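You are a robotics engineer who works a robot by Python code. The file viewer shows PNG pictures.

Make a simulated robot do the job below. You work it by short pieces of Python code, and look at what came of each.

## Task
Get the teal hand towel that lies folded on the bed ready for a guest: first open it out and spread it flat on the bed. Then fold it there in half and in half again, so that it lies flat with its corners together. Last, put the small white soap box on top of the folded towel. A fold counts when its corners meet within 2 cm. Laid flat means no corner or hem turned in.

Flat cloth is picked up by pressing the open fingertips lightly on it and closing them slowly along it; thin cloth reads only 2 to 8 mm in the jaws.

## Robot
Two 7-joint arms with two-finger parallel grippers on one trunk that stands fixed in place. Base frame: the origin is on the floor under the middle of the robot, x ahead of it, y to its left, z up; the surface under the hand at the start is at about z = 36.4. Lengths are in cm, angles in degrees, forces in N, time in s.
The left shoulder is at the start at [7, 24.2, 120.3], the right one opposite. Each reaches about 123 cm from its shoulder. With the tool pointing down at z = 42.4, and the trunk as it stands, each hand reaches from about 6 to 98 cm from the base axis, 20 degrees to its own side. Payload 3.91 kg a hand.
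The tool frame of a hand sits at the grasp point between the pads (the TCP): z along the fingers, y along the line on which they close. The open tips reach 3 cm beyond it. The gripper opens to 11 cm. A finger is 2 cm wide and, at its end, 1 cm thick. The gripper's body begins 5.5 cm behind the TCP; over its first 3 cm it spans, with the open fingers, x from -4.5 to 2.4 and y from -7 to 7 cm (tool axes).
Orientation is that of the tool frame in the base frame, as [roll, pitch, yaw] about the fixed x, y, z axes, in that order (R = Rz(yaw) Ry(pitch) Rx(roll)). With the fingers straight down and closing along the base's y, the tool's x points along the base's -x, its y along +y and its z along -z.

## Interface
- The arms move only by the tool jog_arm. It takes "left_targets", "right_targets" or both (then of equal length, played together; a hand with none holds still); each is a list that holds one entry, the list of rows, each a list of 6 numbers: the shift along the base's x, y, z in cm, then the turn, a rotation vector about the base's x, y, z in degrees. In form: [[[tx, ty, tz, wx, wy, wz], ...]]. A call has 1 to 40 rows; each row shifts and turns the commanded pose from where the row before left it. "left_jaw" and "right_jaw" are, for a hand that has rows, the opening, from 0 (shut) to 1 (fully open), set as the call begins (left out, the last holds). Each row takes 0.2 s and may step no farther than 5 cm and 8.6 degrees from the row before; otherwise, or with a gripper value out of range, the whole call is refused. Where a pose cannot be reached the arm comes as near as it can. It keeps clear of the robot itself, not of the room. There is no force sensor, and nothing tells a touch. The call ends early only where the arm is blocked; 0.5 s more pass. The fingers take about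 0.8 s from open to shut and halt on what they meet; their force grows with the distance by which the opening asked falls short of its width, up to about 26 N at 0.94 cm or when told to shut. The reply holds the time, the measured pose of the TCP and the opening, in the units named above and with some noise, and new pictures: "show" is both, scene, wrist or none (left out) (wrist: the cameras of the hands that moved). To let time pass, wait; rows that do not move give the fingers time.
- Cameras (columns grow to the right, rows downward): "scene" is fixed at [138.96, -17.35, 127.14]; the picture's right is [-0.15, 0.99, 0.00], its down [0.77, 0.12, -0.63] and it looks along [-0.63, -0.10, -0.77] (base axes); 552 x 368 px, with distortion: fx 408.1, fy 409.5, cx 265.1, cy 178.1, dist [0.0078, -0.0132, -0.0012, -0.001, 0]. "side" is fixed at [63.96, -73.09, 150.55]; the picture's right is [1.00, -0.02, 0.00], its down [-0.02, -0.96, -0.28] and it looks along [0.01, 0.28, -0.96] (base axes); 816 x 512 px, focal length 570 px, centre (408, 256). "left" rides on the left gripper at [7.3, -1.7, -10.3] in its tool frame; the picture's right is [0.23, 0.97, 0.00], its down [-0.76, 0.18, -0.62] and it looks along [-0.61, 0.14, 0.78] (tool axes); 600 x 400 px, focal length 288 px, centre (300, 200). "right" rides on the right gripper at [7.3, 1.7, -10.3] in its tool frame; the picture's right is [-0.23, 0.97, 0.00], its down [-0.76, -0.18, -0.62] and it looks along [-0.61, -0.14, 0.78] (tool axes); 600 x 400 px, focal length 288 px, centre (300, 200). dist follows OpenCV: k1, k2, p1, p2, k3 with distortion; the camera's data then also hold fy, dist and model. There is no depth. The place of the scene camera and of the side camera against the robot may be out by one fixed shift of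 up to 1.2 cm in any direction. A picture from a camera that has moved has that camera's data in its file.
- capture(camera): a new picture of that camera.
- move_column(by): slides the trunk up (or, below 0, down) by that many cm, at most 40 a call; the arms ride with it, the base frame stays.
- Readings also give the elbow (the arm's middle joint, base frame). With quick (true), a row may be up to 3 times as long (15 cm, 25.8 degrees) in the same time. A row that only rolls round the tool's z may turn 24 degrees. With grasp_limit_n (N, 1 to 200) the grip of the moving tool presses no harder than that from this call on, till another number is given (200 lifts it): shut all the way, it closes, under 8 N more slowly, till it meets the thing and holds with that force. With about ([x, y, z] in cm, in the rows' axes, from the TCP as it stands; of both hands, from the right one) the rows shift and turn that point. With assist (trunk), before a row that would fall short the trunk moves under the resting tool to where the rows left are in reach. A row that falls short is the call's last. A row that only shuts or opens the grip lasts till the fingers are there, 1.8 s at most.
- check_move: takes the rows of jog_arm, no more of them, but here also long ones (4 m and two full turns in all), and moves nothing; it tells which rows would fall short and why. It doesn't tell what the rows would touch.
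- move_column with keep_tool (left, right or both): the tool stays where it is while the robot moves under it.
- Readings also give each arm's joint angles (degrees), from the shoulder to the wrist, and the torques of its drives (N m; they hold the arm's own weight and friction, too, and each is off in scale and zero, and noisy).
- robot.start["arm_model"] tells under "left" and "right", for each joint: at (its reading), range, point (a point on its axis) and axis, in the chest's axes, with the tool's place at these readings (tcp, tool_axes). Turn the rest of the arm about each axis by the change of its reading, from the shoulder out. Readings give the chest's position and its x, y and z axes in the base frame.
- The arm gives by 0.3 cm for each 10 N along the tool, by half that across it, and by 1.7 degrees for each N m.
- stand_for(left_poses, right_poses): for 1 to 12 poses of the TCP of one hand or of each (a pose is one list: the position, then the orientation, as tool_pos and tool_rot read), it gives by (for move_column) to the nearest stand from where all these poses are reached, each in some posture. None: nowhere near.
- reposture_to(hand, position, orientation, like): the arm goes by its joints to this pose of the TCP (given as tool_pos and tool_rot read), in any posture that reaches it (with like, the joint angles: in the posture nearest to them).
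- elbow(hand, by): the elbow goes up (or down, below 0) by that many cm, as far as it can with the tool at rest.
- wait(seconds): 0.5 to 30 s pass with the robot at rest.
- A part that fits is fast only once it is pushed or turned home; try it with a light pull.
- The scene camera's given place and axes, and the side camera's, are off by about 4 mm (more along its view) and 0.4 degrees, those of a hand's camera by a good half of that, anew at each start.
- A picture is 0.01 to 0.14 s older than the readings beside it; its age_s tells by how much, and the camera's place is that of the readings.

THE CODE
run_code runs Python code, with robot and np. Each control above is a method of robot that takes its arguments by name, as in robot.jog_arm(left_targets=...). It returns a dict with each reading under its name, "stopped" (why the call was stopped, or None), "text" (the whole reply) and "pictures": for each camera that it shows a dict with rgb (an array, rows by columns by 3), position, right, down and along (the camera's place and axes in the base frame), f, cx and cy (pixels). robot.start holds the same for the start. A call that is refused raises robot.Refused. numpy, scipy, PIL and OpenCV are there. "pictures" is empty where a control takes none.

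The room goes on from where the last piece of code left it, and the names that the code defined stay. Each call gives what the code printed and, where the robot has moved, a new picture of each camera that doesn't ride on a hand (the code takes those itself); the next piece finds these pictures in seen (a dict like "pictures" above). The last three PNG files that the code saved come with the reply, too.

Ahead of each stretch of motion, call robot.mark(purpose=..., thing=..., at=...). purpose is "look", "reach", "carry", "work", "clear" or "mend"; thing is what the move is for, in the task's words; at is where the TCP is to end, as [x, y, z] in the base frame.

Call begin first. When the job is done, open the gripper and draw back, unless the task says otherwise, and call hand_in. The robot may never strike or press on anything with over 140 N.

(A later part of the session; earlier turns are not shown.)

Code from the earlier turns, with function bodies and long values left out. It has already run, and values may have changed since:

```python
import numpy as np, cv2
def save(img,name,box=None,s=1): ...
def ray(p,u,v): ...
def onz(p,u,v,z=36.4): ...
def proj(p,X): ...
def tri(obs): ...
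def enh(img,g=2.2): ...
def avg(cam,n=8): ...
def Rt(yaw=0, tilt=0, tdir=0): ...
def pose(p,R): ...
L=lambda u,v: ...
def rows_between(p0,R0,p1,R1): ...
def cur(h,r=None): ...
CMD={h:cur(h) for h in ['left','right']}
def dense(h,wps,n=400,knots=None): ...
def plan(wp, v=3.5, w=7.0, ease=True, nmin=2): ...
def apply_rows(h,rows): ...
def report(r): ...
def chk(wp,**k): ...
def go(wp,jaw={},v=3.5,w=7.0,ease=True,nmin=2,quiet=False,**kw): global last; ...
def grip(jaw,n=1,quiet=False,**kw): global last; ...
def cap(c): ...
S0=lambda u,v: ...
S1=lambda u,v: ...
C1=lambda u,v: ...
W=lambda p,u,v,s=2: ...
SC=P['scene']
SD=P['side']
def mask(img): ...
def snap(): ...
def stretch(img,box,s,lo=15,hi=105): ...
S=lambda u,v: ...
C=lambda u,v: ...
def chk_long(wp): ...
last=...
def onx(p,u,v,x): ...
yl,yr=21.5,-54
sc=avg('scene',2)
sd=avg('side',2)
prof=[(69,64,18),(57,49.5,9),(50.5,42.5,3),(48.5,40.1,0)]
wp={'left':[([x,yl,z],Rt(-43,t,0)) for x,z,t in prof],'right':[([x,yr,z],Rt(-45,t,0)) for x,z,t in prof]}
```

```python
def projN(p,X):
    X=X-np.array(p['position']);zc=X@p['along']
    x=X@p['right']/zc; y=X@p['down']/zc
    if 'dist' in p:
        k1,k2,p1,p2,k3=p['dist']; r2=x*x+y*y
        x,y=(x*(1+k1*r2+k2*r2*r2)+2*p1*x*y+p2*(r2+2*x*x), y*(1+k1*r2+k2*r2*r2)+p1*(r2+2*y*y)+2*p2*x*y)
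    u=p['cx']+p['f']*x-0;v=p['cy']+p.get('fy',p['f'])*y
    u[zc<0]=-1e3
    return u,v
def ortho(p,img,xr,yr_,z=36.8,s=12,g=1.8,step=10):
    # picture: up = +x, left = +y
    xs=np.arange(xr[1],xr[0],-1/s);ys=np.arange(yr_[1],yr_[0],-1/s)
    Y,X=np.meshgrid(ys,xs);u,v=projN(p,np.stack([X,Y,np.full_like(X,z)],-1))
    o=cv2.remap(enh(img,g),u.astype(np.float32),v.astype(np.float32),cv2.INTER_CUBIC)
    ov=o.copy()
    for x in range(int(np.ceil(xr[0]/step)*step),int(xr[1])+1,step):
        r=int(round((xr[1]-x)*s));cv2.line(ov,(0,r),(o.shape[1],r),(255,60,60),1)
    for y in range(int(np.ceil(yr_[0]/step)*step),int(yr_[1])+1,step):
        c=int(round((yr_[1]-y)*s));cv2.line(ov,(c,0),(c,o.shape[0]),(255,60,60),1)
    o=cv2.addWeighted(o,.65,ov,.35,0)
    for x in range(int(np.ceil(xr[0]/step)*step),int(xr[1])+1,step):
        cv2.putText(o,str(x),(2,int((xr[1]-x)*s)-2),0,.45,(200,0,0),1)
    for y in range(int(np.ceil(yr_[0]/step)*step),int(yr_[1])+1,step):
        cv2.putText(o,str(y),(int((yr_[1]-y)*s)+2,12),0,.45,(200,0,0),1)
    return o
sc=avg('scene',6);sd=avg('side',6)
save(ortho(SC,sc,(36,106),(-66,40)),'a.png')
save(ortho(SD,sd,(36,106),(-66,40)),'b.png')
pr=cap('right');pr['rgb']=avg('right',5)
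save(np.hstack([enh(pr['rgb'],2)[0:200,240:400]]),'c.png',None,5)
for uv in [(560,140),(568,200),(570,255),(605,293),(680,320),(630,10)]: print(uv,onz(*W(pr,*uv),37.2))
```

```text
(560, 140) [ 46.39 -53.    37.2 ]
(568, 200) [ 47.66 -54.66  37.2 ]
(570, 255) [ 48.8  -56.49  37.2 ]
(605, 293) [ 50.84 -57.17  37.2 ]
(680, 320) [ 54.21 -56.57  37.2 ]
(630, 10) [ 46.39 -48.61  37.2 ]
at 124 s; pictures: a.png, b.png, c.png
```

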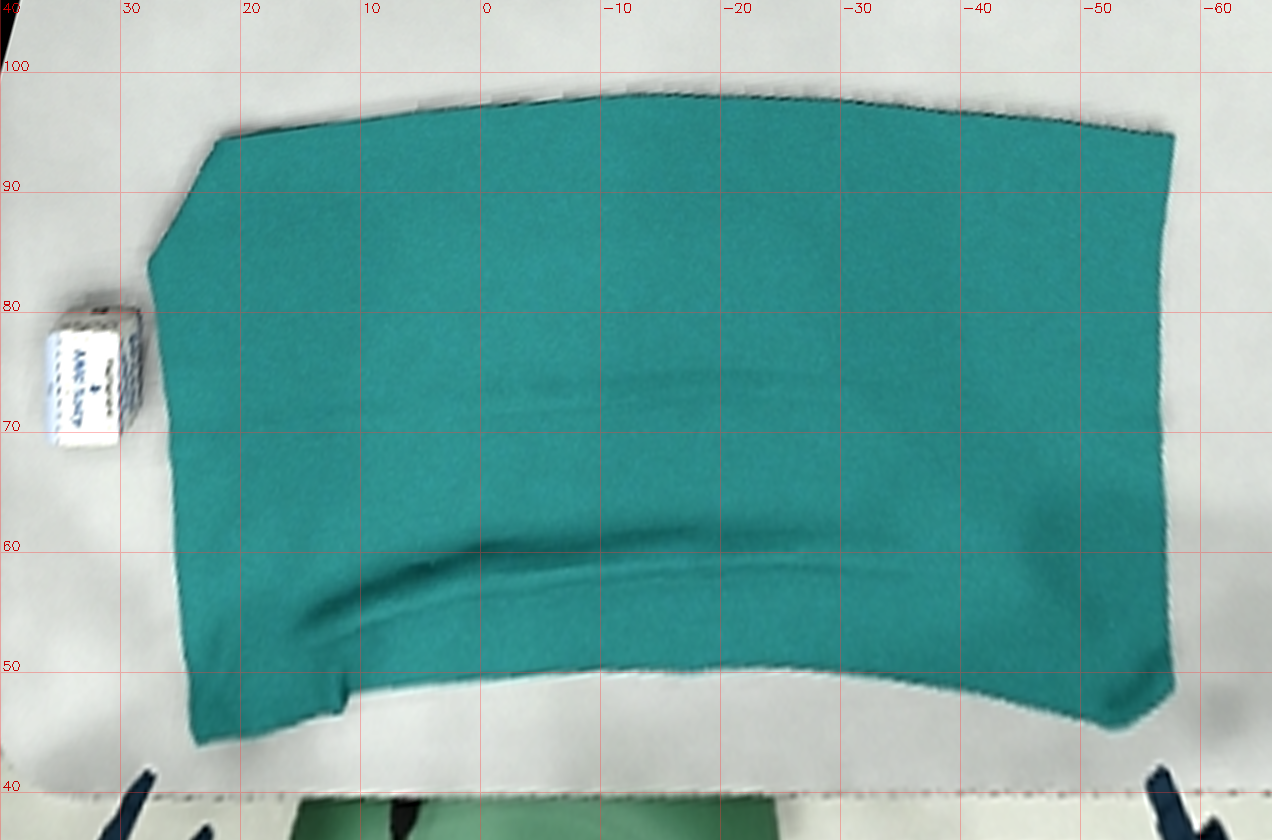

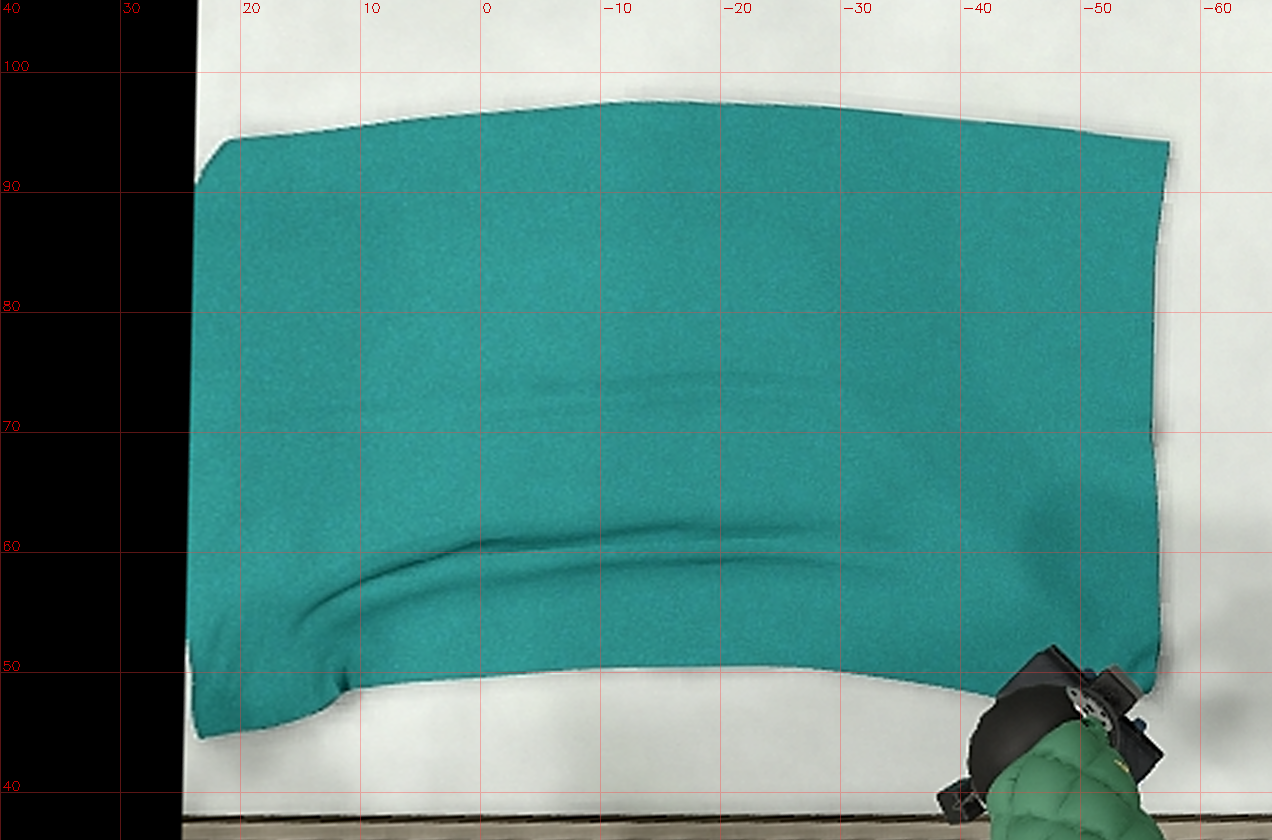

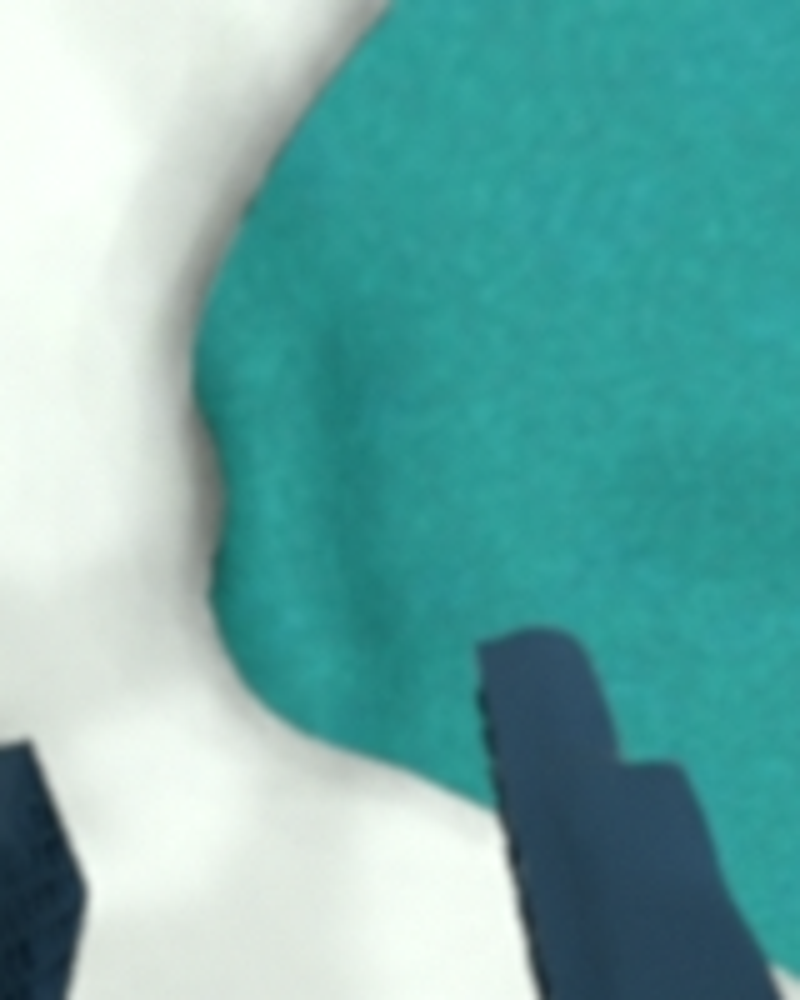

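```python
ZP=39.6
def u2(a): return np.array([np.cos(np.radians(a)),np.sin(np.radians(a))])
def P3(xy,z): return [float(xy[0]),float(xy[1]),float(z)]
a0=np.array([51.5,-52.2]);a1=a0+5.5*u2(37)
wp={'left':[([50.5,0,46],Rt(-20)),([52.2,-19,43],Rt(0)),([52.2,-20,41],),([52.2,-20,ZP],)],
    'right':[([50,-53,46],),(P3(a0,43),),(P3(a0,41),),(P3(a0,ZP),)]}
if chk(wp):
    robot.mark(purpose='mend',thing='teal hand towel',at=P3(a0,ZP))
    go(wp,jaw={'left':1.0,'right':0.0},v=3.2)
    go({'left':[([47.7,-20,ZP],)],'right':[(P3(a1,ZP),)]},v=1.0)
    save(enh(cap('left')['rgb'],1.8),'a.png',None,1.5)
    save(enh(cap('right')['rgb'],1.8),'b.png',None,2)
    save(ortho(SC,avg('scene',4),(36,106),(-66,40)),'c.png')
```

```text
15 rows: every row is in reach
t 127.5 stopped None chest [0.85, -0.55, 128.39]
left [ 52.11 -19.91  39.77] err [-0.09  0.09  0.17] rot err 0.4 open 10.95 elbow [27.26, 19.5, 78.0] 
   q [20.4, -1.5, -66.9, 61.1, 18.9, -71.3, 59.2] tq [26.59, -18.55, 2.76, 14.84, 0.17, 0.05, -0.11]
right [ 51.54 -52.41  39.91] err [ 0.04 -0.21  0.31] rot err 0.3 open 0.0 elbow [30.19, -66.0, 102.7] 
   q [44.1, 54.2, -108.6, 76.4, 63.3, -31.6, 87.6] tq [26.81, 24.25, 11.28, 0.99, 0.52, -0.16, -0.08]
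t 129.4 stopped None chest [0.84, -0.57, 128.25]
left [ 47.76 -19.8   39.77] err [0.06 0.2  0.17] rot err 0.4 open 10.95 elbow [24.5, 21.28, 77.14] 
   q [17.2, 0.2, -67.8, 66.1, 16.3, -72.8, 61.8] tq [21.2, -16.17, 1.78, 15.09, 0.65, -0.15, -0.03]
right [ 55.9  -48.92  39.79] err [ 0.01 -0.03  0.19] rot err 0.3 open 0.0 elbow [32.92, -63.65, 101.27] 
   q [46.0, 50.3, -108.3, 73.7, 65.8, -34.1, 86.9] tq [30.88, 21.84, 11.48, 1.77, 0.28, 0.43, -0.2]
at 129 s; pictures: scene, side, a.png, b.png, c.png
```

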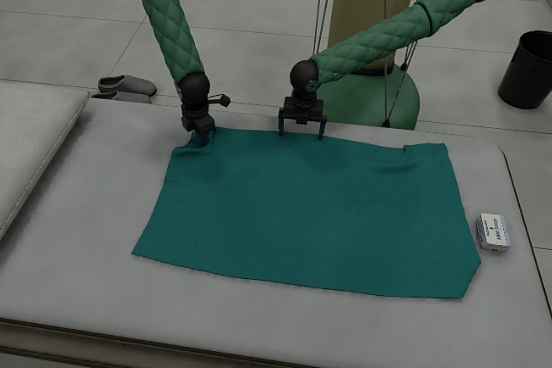

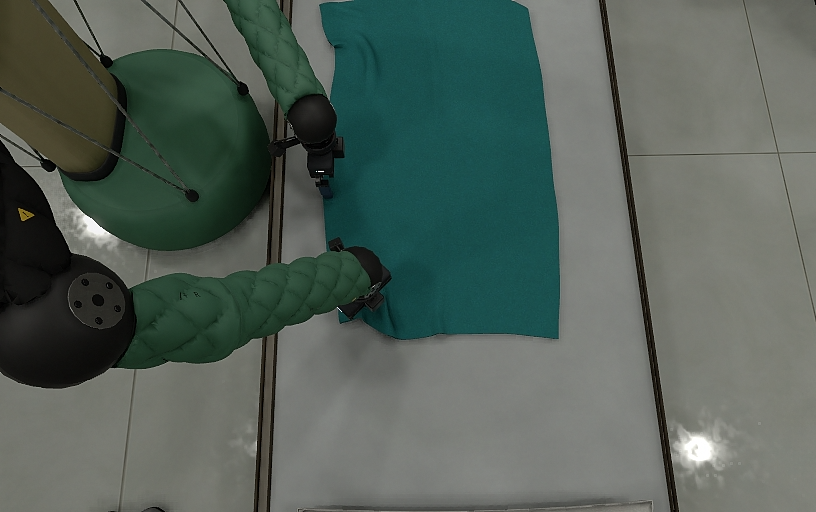

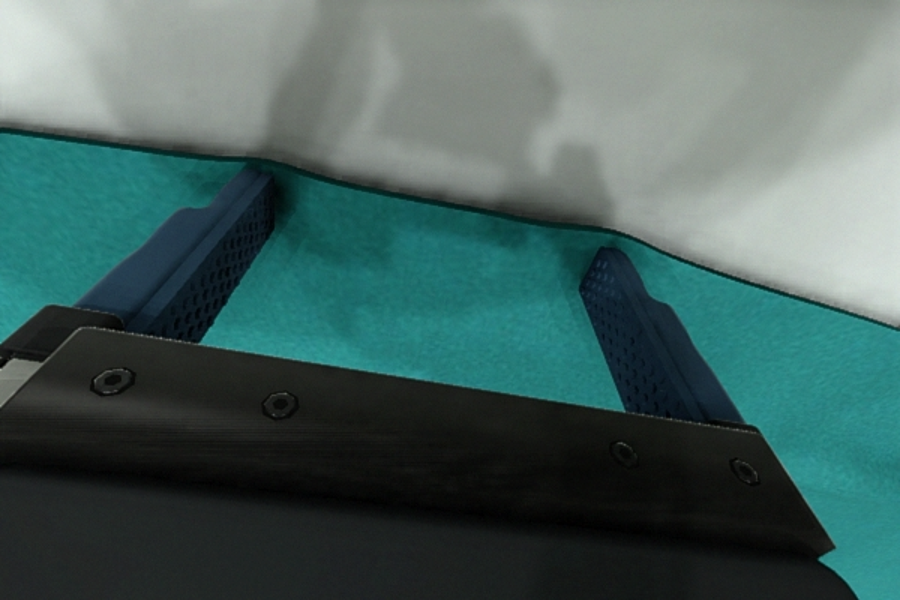

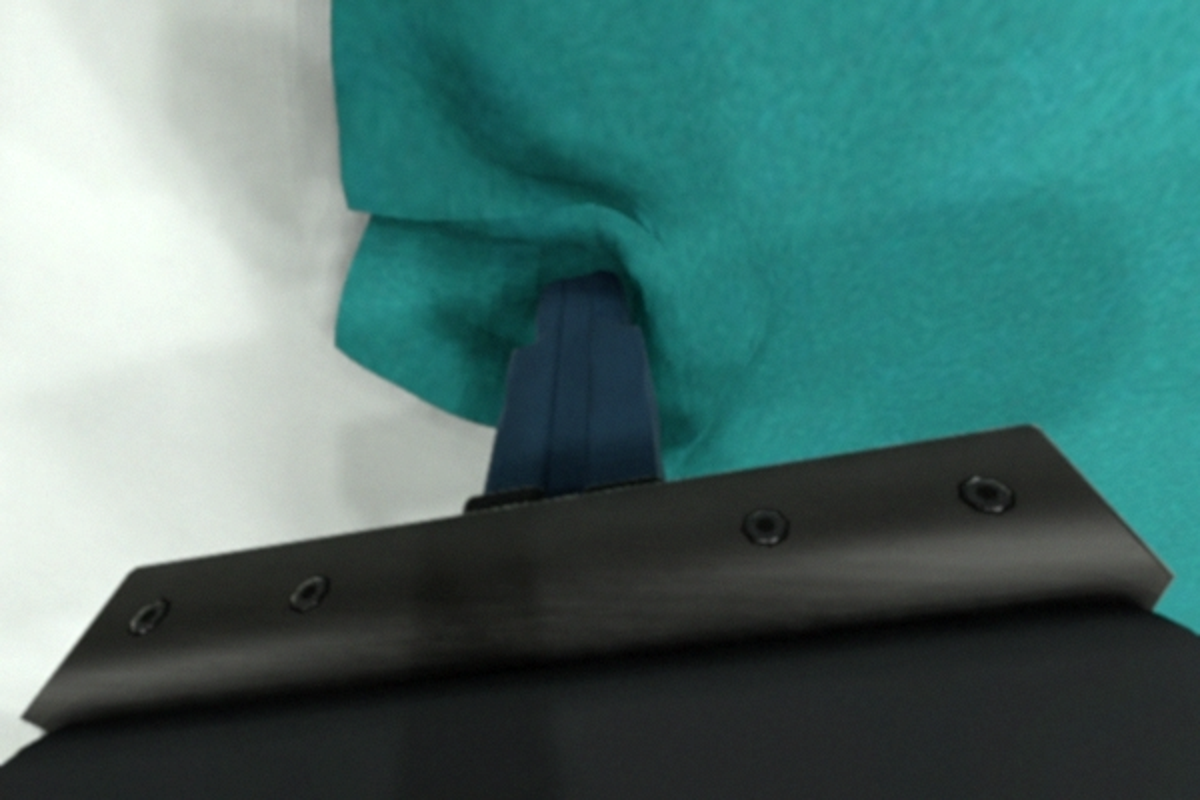

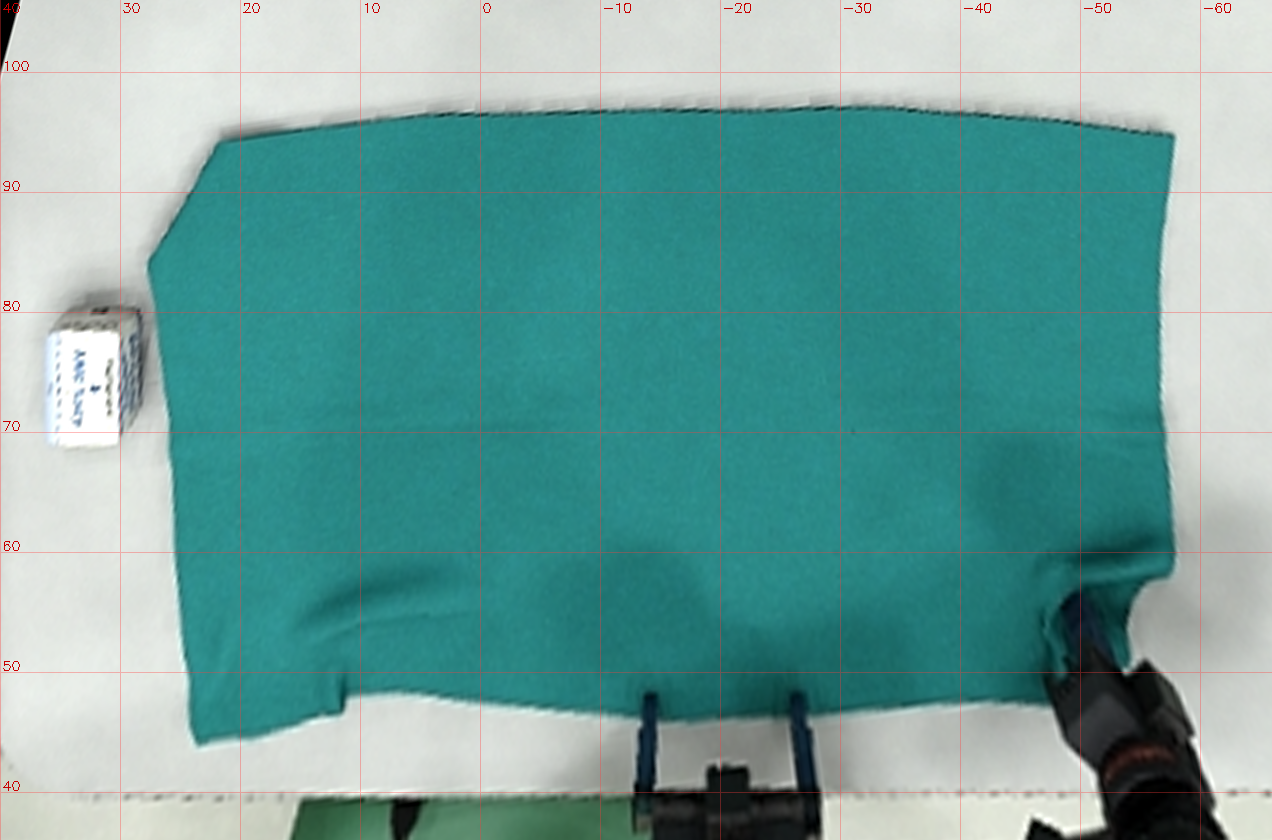

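```python
pr=cap('right')
tA=onz(*W(pr,336,347),36.8)[:2];print(tA,onz(*W(pr,370,215),36.8),onz(*W(pr,495,428),36.8))
b0=tA+2.3*u2(42);b1=np.array([44.9,-57.5])+2.3*u2(42);print(b0,b1)
wp={'left':[([47.7,-19.5,42],),([49.7,3.5,42.5],),([49.7,4,41],),([49.7,4,ZP],)],
    'right':[(P3(a1,43.5),),(P3(b0,43),),(P3(b0,41),),(P3(b0,ZP),)]}
if chk(wp):
    robot.mark(purpose='mend',thing='teal hand towel',at=P3(b1,ZP))
    go(wp,v=3.2,quiet=True)
    go({'left':[([47.1,4,ZP],)],'right':[(P3(b1,ZP),)]},v=1.2)
    save(enh(cap('right')['rgb'],1.8),'b.png',None,2)
    save(ortho(SC,avg('scene',4),(36,106),(-66,40)),'c.png')
```

```text
[ 50.37 -54.03] [ 50.01 -49.87  36.8 ] [ 55.38 -54.43  36.8 ]
[ 52.08 -52.49] [ 46.61 -55.96]
11 rows: every row is in reach
t 134.2 stopped None chest [0.68, -0.39, 128.19]
left [47.22  3.9  39.83] err [ 0.12 -0.1   0.23] rot err 0.3 open 10.95 elbow [20.12, 41.59, 78.83] 
   q [13.0, 22.3, -64.0, 84.0, 22.3, -70.5, 56.3] tq [18.5, 2.9, 4.54, 13.99, 0.49, -0.22, -0.14]
right [ 46.7  -55.98  39.9 ] err [ 0.09 -0.02  0.3 ] rot err 0.3 open 0.0 elbow [27.27, -68.24, 104.03] 
   q [41.8, 57.9, -108.8, 78.2, 61.4, -28.5, 87.7] tq [20.99, 29.07, 9.84, 1.06, 0.5, -0.42, -0.28]
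at 134 s; pictures: scene, side, b.png, c.png
```

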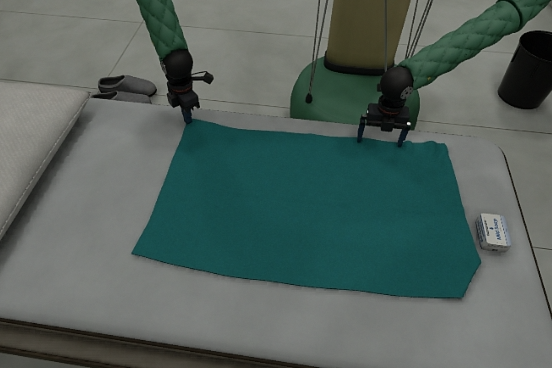

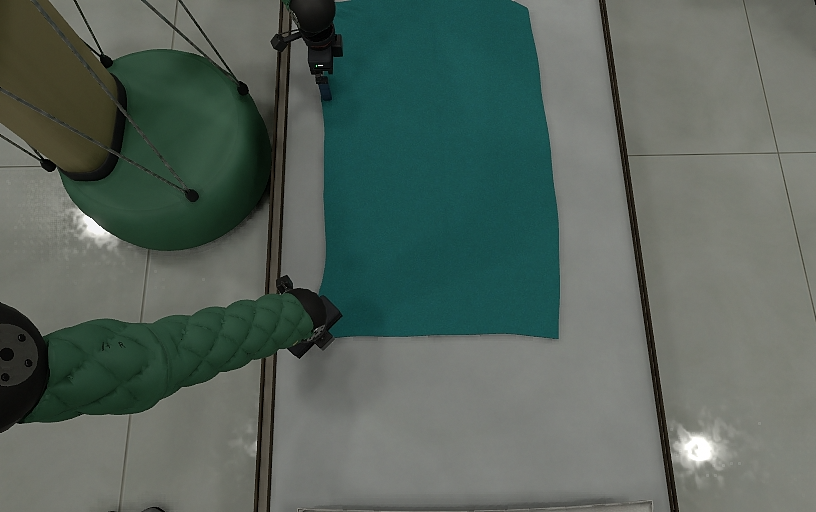

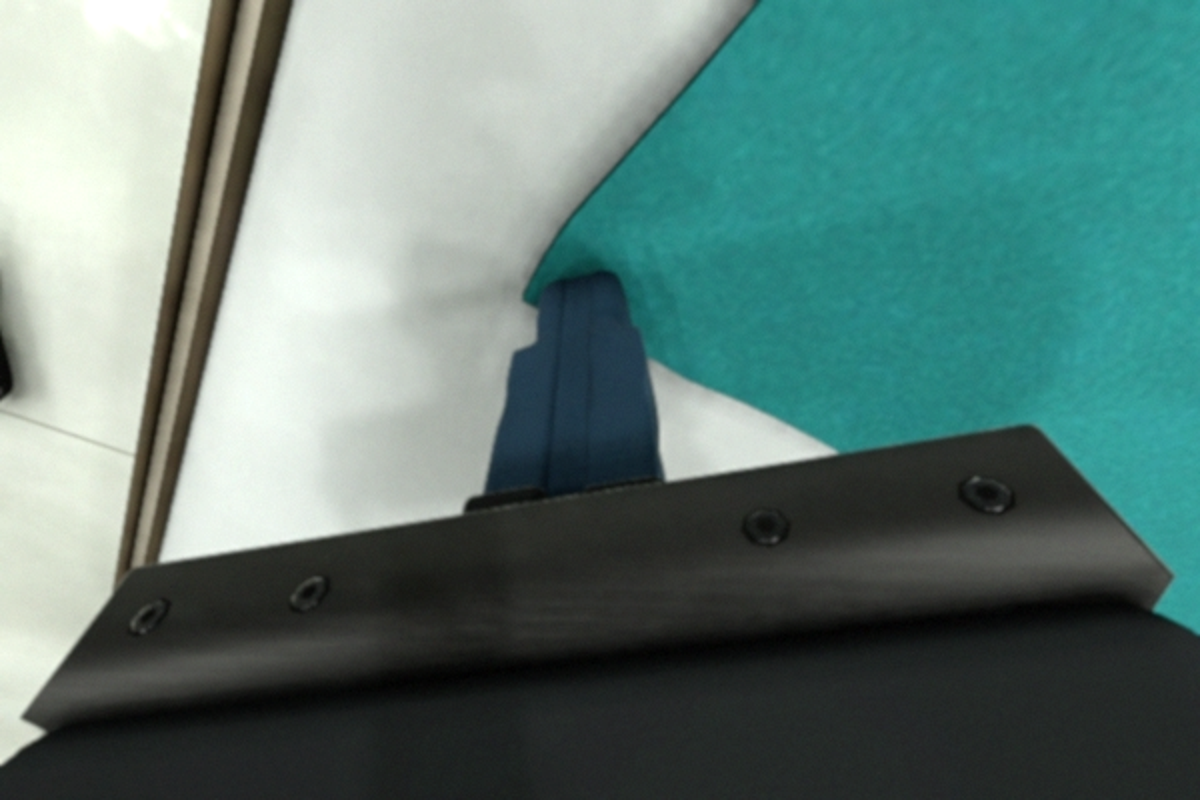

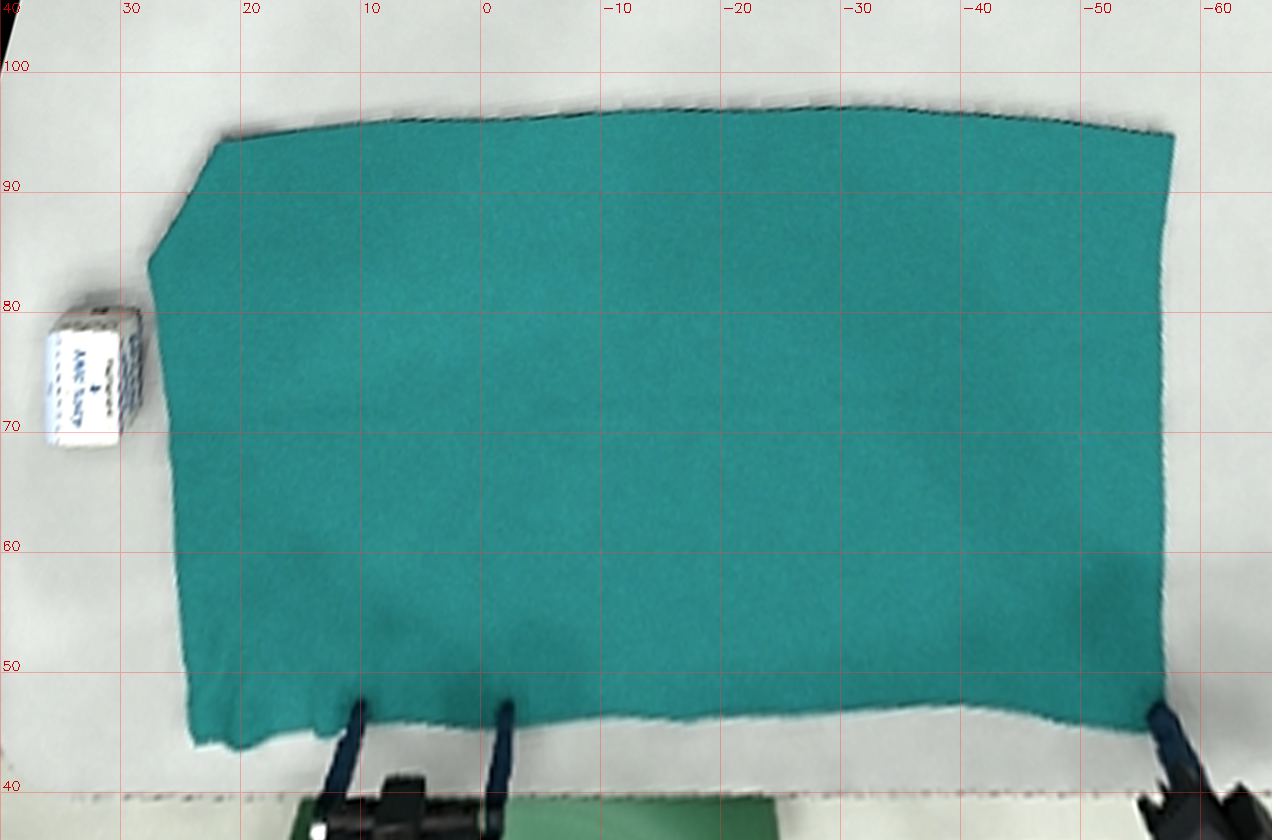

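```python
wp={'left':[([47.1,4.5,42],),([46.3,20.5,43],),([46.2,21.9,41.2],),([46.2,21.9,ZP],)]}
if chk(wp):
    robot.mark(purpose='mend',thing='teal hand towel',at=[46.6,24.7,ZP])
    go(wp,jaw={'left':0.0},v=3.2,quiet=True)
    go({'left':[([46.6,24.7,ZP],)]},v=1.0)
    save(enh(cap('left')['rgb'],1.8),'b.png',None,2)
    save(ortho(SC,avg('scene',4),(36,106),(-66,40)),'c.png')
```

```text
9 rows: every row is in reach
t 137.5 stopped None chest [0.72, -0.2, 128.26]
left [46.57 24.66 39.78] err [-0.03 -0.04  0.18] rot err 0.5 open 0.0 elbow [16.38, 55.43, 85.14] 
   q [9.8, 38.6, -59.8, 88.8, 30.7, -61.9, 48.2] tq [18.63, 18.96, 8.57, 11.46, -0.25, -0.19, -0.19]
right [ 46.67 -55.99  39.89] err [ 0.06 -0.03  0.29] rot err 0.3 open 0.0 elbow [27.21, -68.14, 103.8] 
   q [41.8, 57.9, -108.8, 78.1, 61.6, -28.5, 87.5] tq [21.92, 28.82, 8.01, 0.44, 0.45, -0.37, -0.29]
at 138 s; pictures: scene, side, b.png, c.png
```

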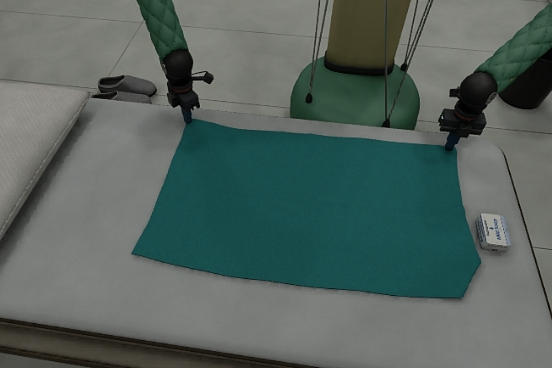

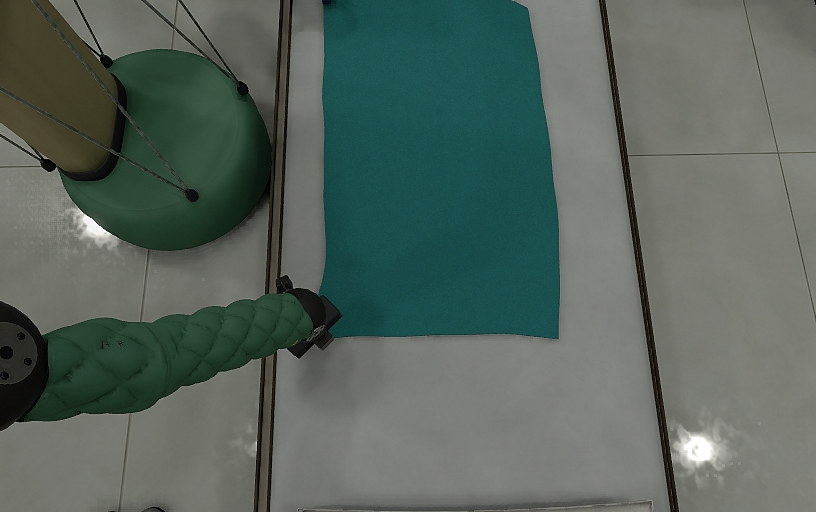

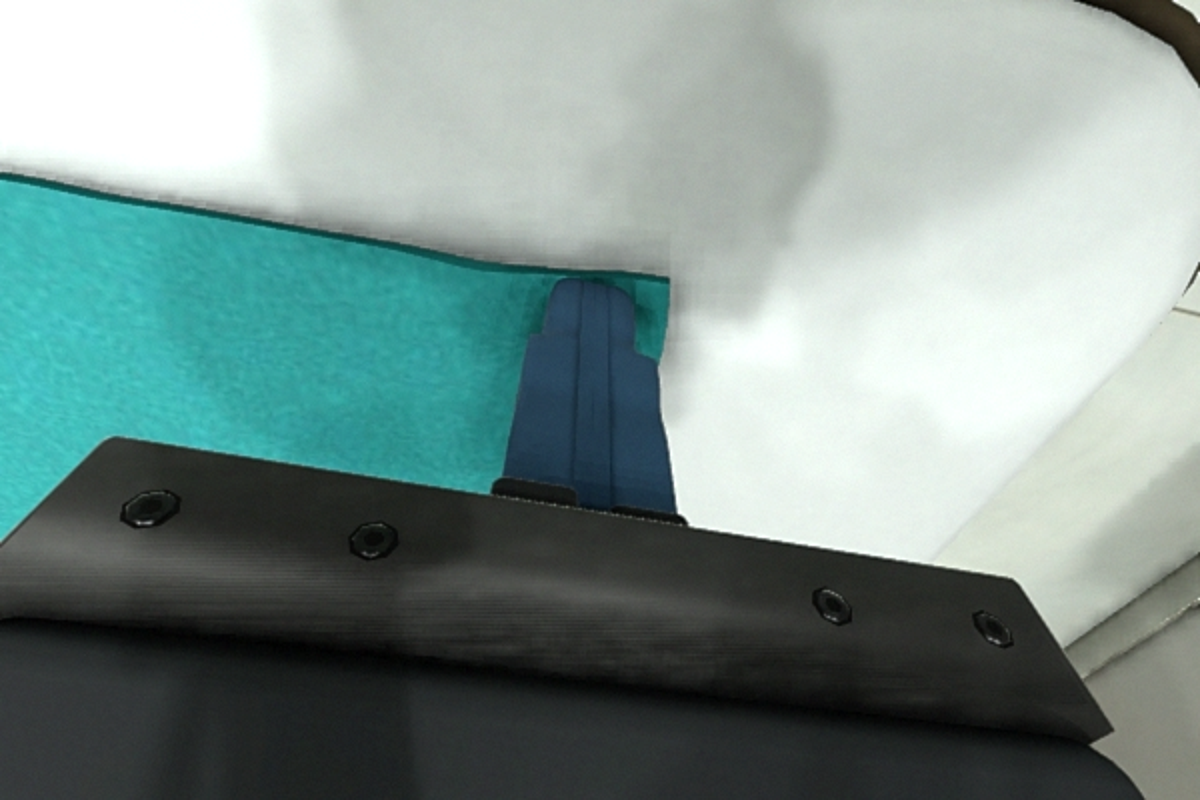

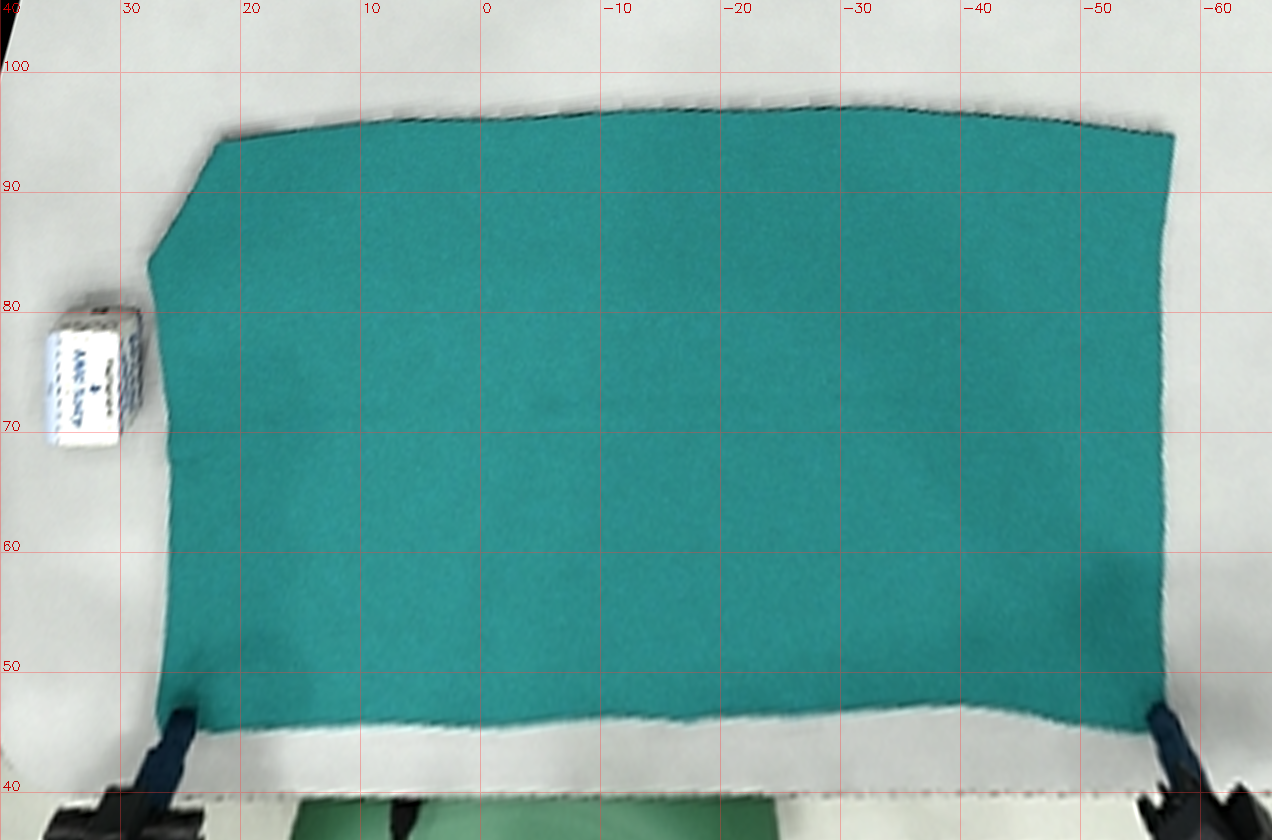

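```python
def col(by,**k):
    global last
    last=robot.move_column(by=by,**k)
    for h in CMD: CMD[h]=(cur(h,last)[0],CMD[h][1])
    report(last)
nC=np.array([.485,.875]);c0=np.array([91.2,23.7])-6.0*nC
wp={'left':[([46.8,24.6,43],),([62,20,48],Rt(-60)),([76,18.5,48],Rt(-110))],'right':[([46.8,-56,43],),([62,-55,49],Rt(25)),([76,-54,50],Rt(100))]}
if chk(wp):
    robot.mark(purpose='mend',thing='teal hand towel',at=P3(c0,ZP))
    go(wp,v=3.8,w=8,quiet=True)
    col(-30,keep_tool='both')
    wp={'left':[(P3(c0,44),Rt(-119))],'right':[([90,-53.5,47],Rt(135))]}
    if chk(wp):
        go(wp,jaw={'right':0.55})
        pl=cap('left');pl['rgb']=avg('left',3)
        save(enh(pl['rgb'],1.8),'a.png',None,2)
        save(enh(cap('right')['rgb'],1.8),'b.png',None,1.5)
```

```text
24 rows: every row is in reach
t 148.1 stopped None chest [0.91, -0.14, 98.29]
left [75.98 18.48 48.34] err [0. 0. 0.] rot err 0.2 open 0.0 elbow [43.58, 56.7, 74.86] 
   q [56.1, 40.6, -76.0, 96.3, 63.7, -83.8, -56.2] tq [45.64, 8.22, 15.5, 7.48, -0.09, -0.03, -0.13]
right [ 75.98 -54.05  50.13] err [0. 0. 0.] rot err 0.3 open 0.0 elbow [34.88, -70.58, 93.95] 
   q [83.8, 62.5, -112.8, 88.5, 87.5, -61.3, -72.6] tq [38.04, 5.68, 19.51, -0.3, 0.42, 0.05, -0.26]
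7 rows: every row is in reach
t 150.0 stopped None chest [1.08, -0.24, 98.41]
left [88.41 18.44 43.96] err [ 0.12 -0.01 -0.04] rot err 0.2 open 0.0 elbow [49.0, 48.54, 74.04] 
   q [59.0, 30.4, -76.4, 73.1, 65.1, -79.4, -77.1] tq [53.75, 5.98, 15.85, 6.67, -0.17, 0.1, -0.02]
right [ 90.11 -53.42  47.02] err [0.11 0.08 0.02] rot err 0.4 open 6.03 elbow [45.44, -61.53, 89.53] 
   q [78.5, 47.3, -107.9, 62.6, 95.5, -62.4, -119.5] tq [51.13, 7.28, 17.6, -2.72, 0.28, 0.07, -0.05]
at 150 s; pictures: scene, side, a.png, b.png
```

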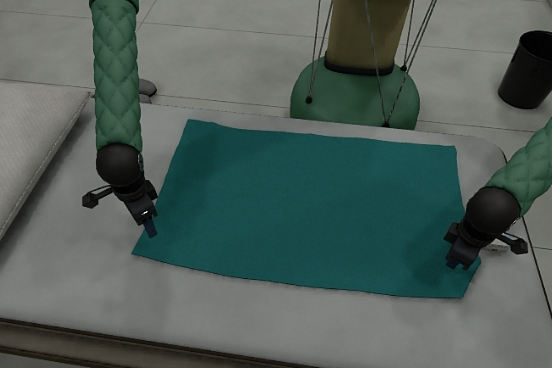

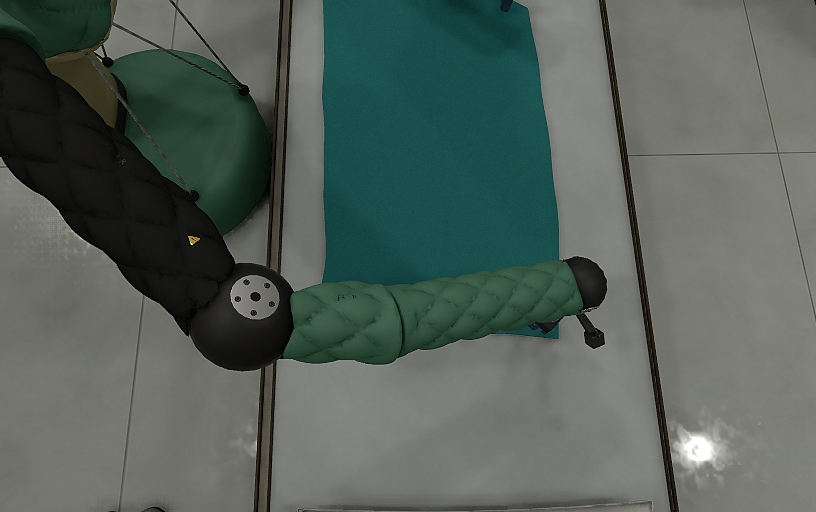

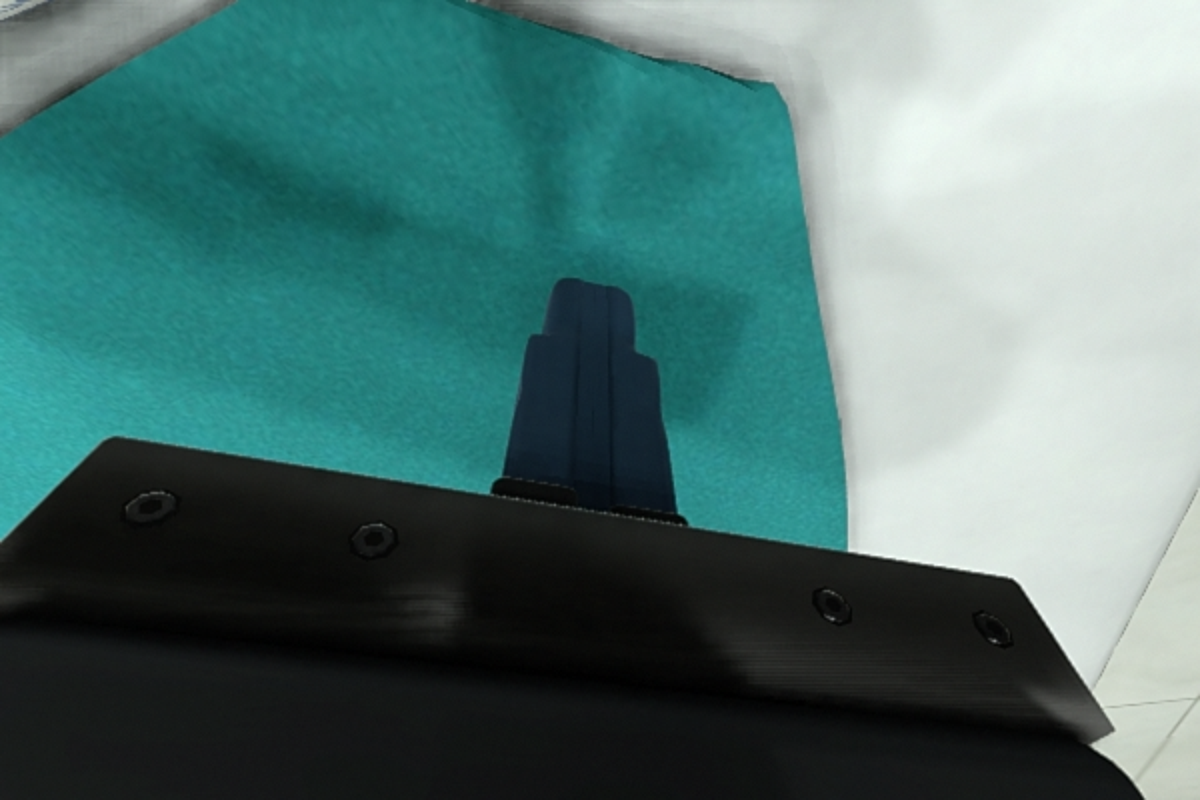

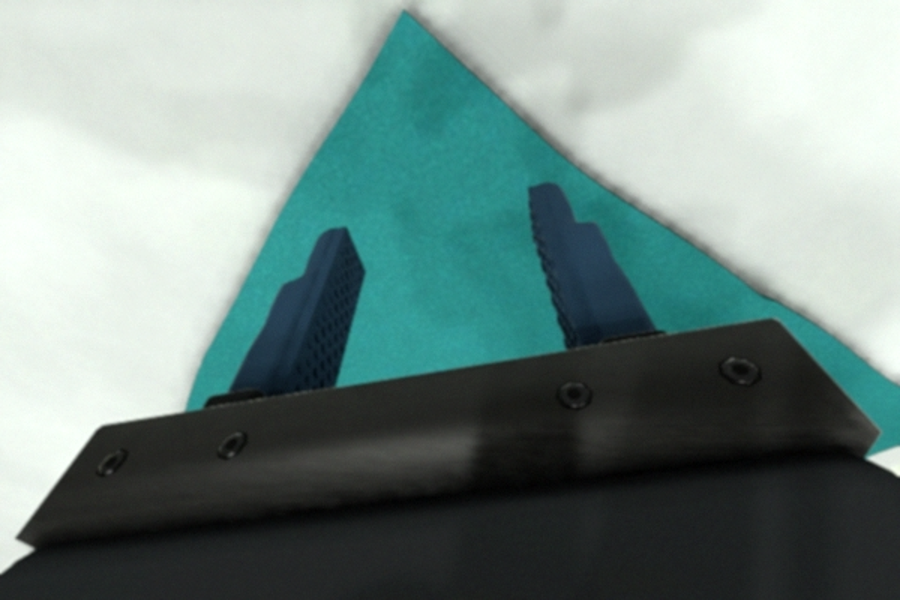

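```python
c1=c0-9.0*nC
go({'left':[(P3(c0,41),),(P3(c0,39.65),)]},v=2.0,quiet=True)
go({'left':[(P3(c1,39.6),)]},v=1.3)
pl=cap('left');pl['rgb']=avg('left',3)
save(enh(pl['rgb'],1.8),'a.png',None,2)
save(ortho(SC,avg('scene',4),(66,106),(-10,40),s=24,step=5),'c.png')
```

```text
t 153.5 stopped None chest [0.99, -0.21, 98.32]
left [84.07 10.68 39.66] err [0.14 0.11 0.06] rot err 0.2 open 0.0 elbow [49.12, 45.27, 71.19] 
   q [56.4, 26.6, -78.6, 75.5, 61.3, -78.2, -69.9] tq [45.14, 0.27, 10.92, 9.47, 0.68, 0.44, -0.01]
right [ 90.14 -53.39  47.04] err [0.14 0.11 0.04] rot err 0.4 open 6.03 elbow [45.47, -61.64, 89.48] 
   q [78.5, 47.2, -107.9, 62.5, 95.4, -62.4, -119.4] tq [51.17, 7.84, 19.1, -1.93, 0.32, -0.14, -0.2]
at 154 s; pictures: scene, side, a.png, c.png
```

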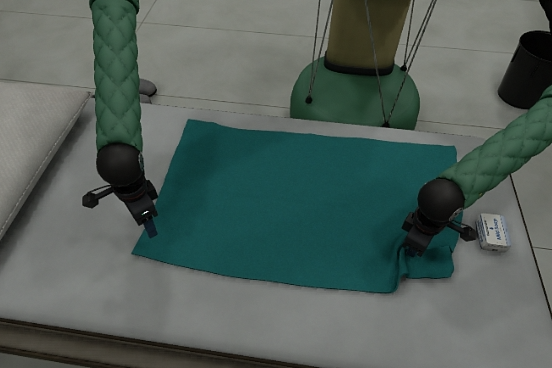

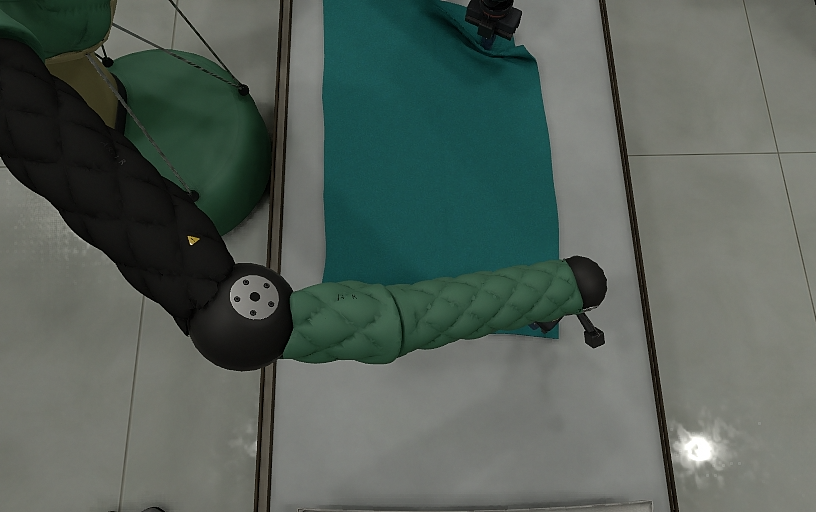

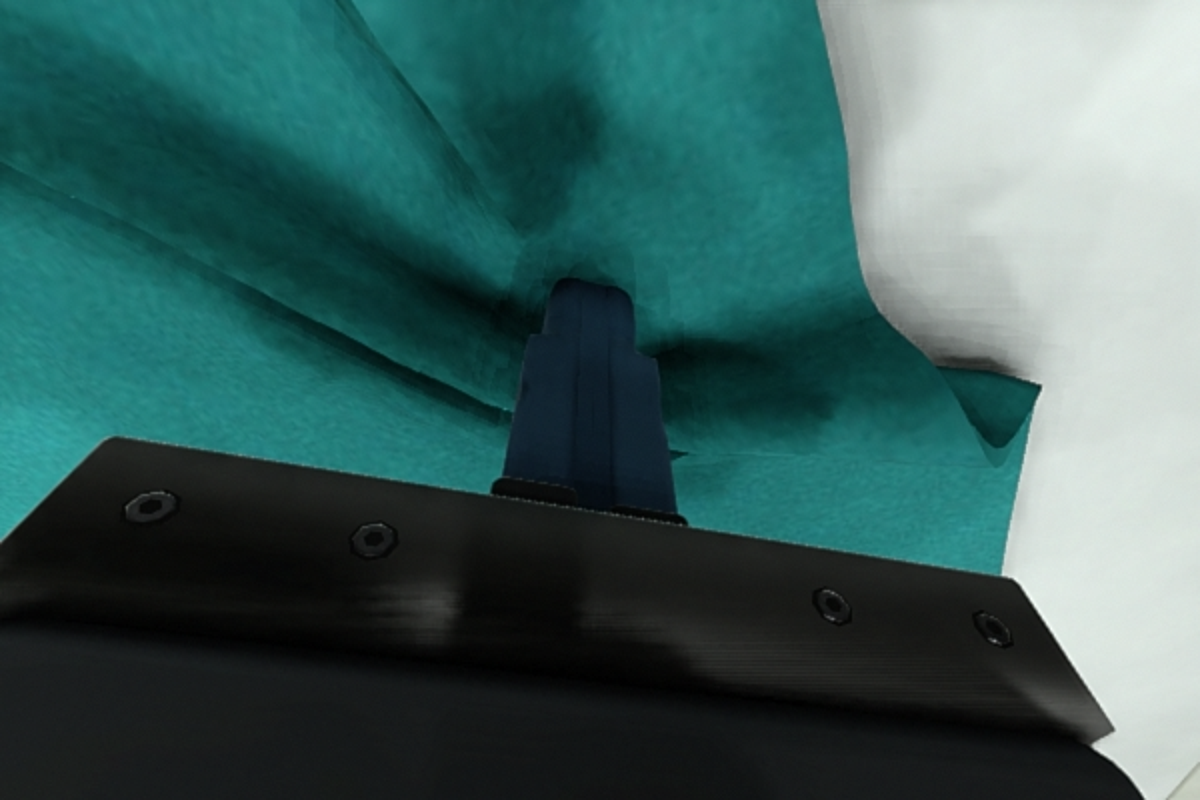

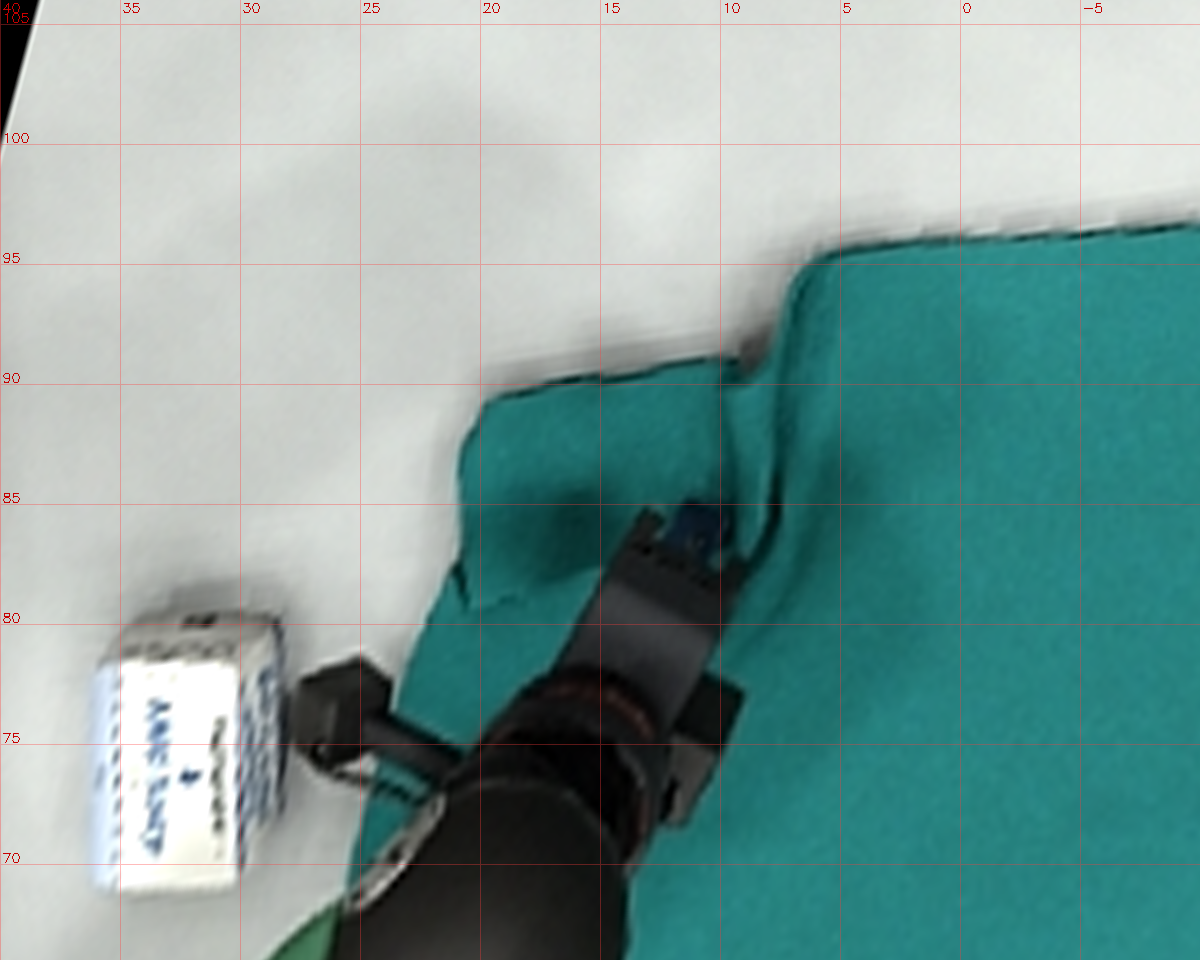

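```python
sc=avg('scene',10);sd=avg('side',6)
save(enh(sc,2.2),'a.png',(415,235,480,295),14)
save(enh(sd,2.2),'b.png',(490,0,560,70),12)
```

```text
at 154 s; pictures: a.png, b.png
```

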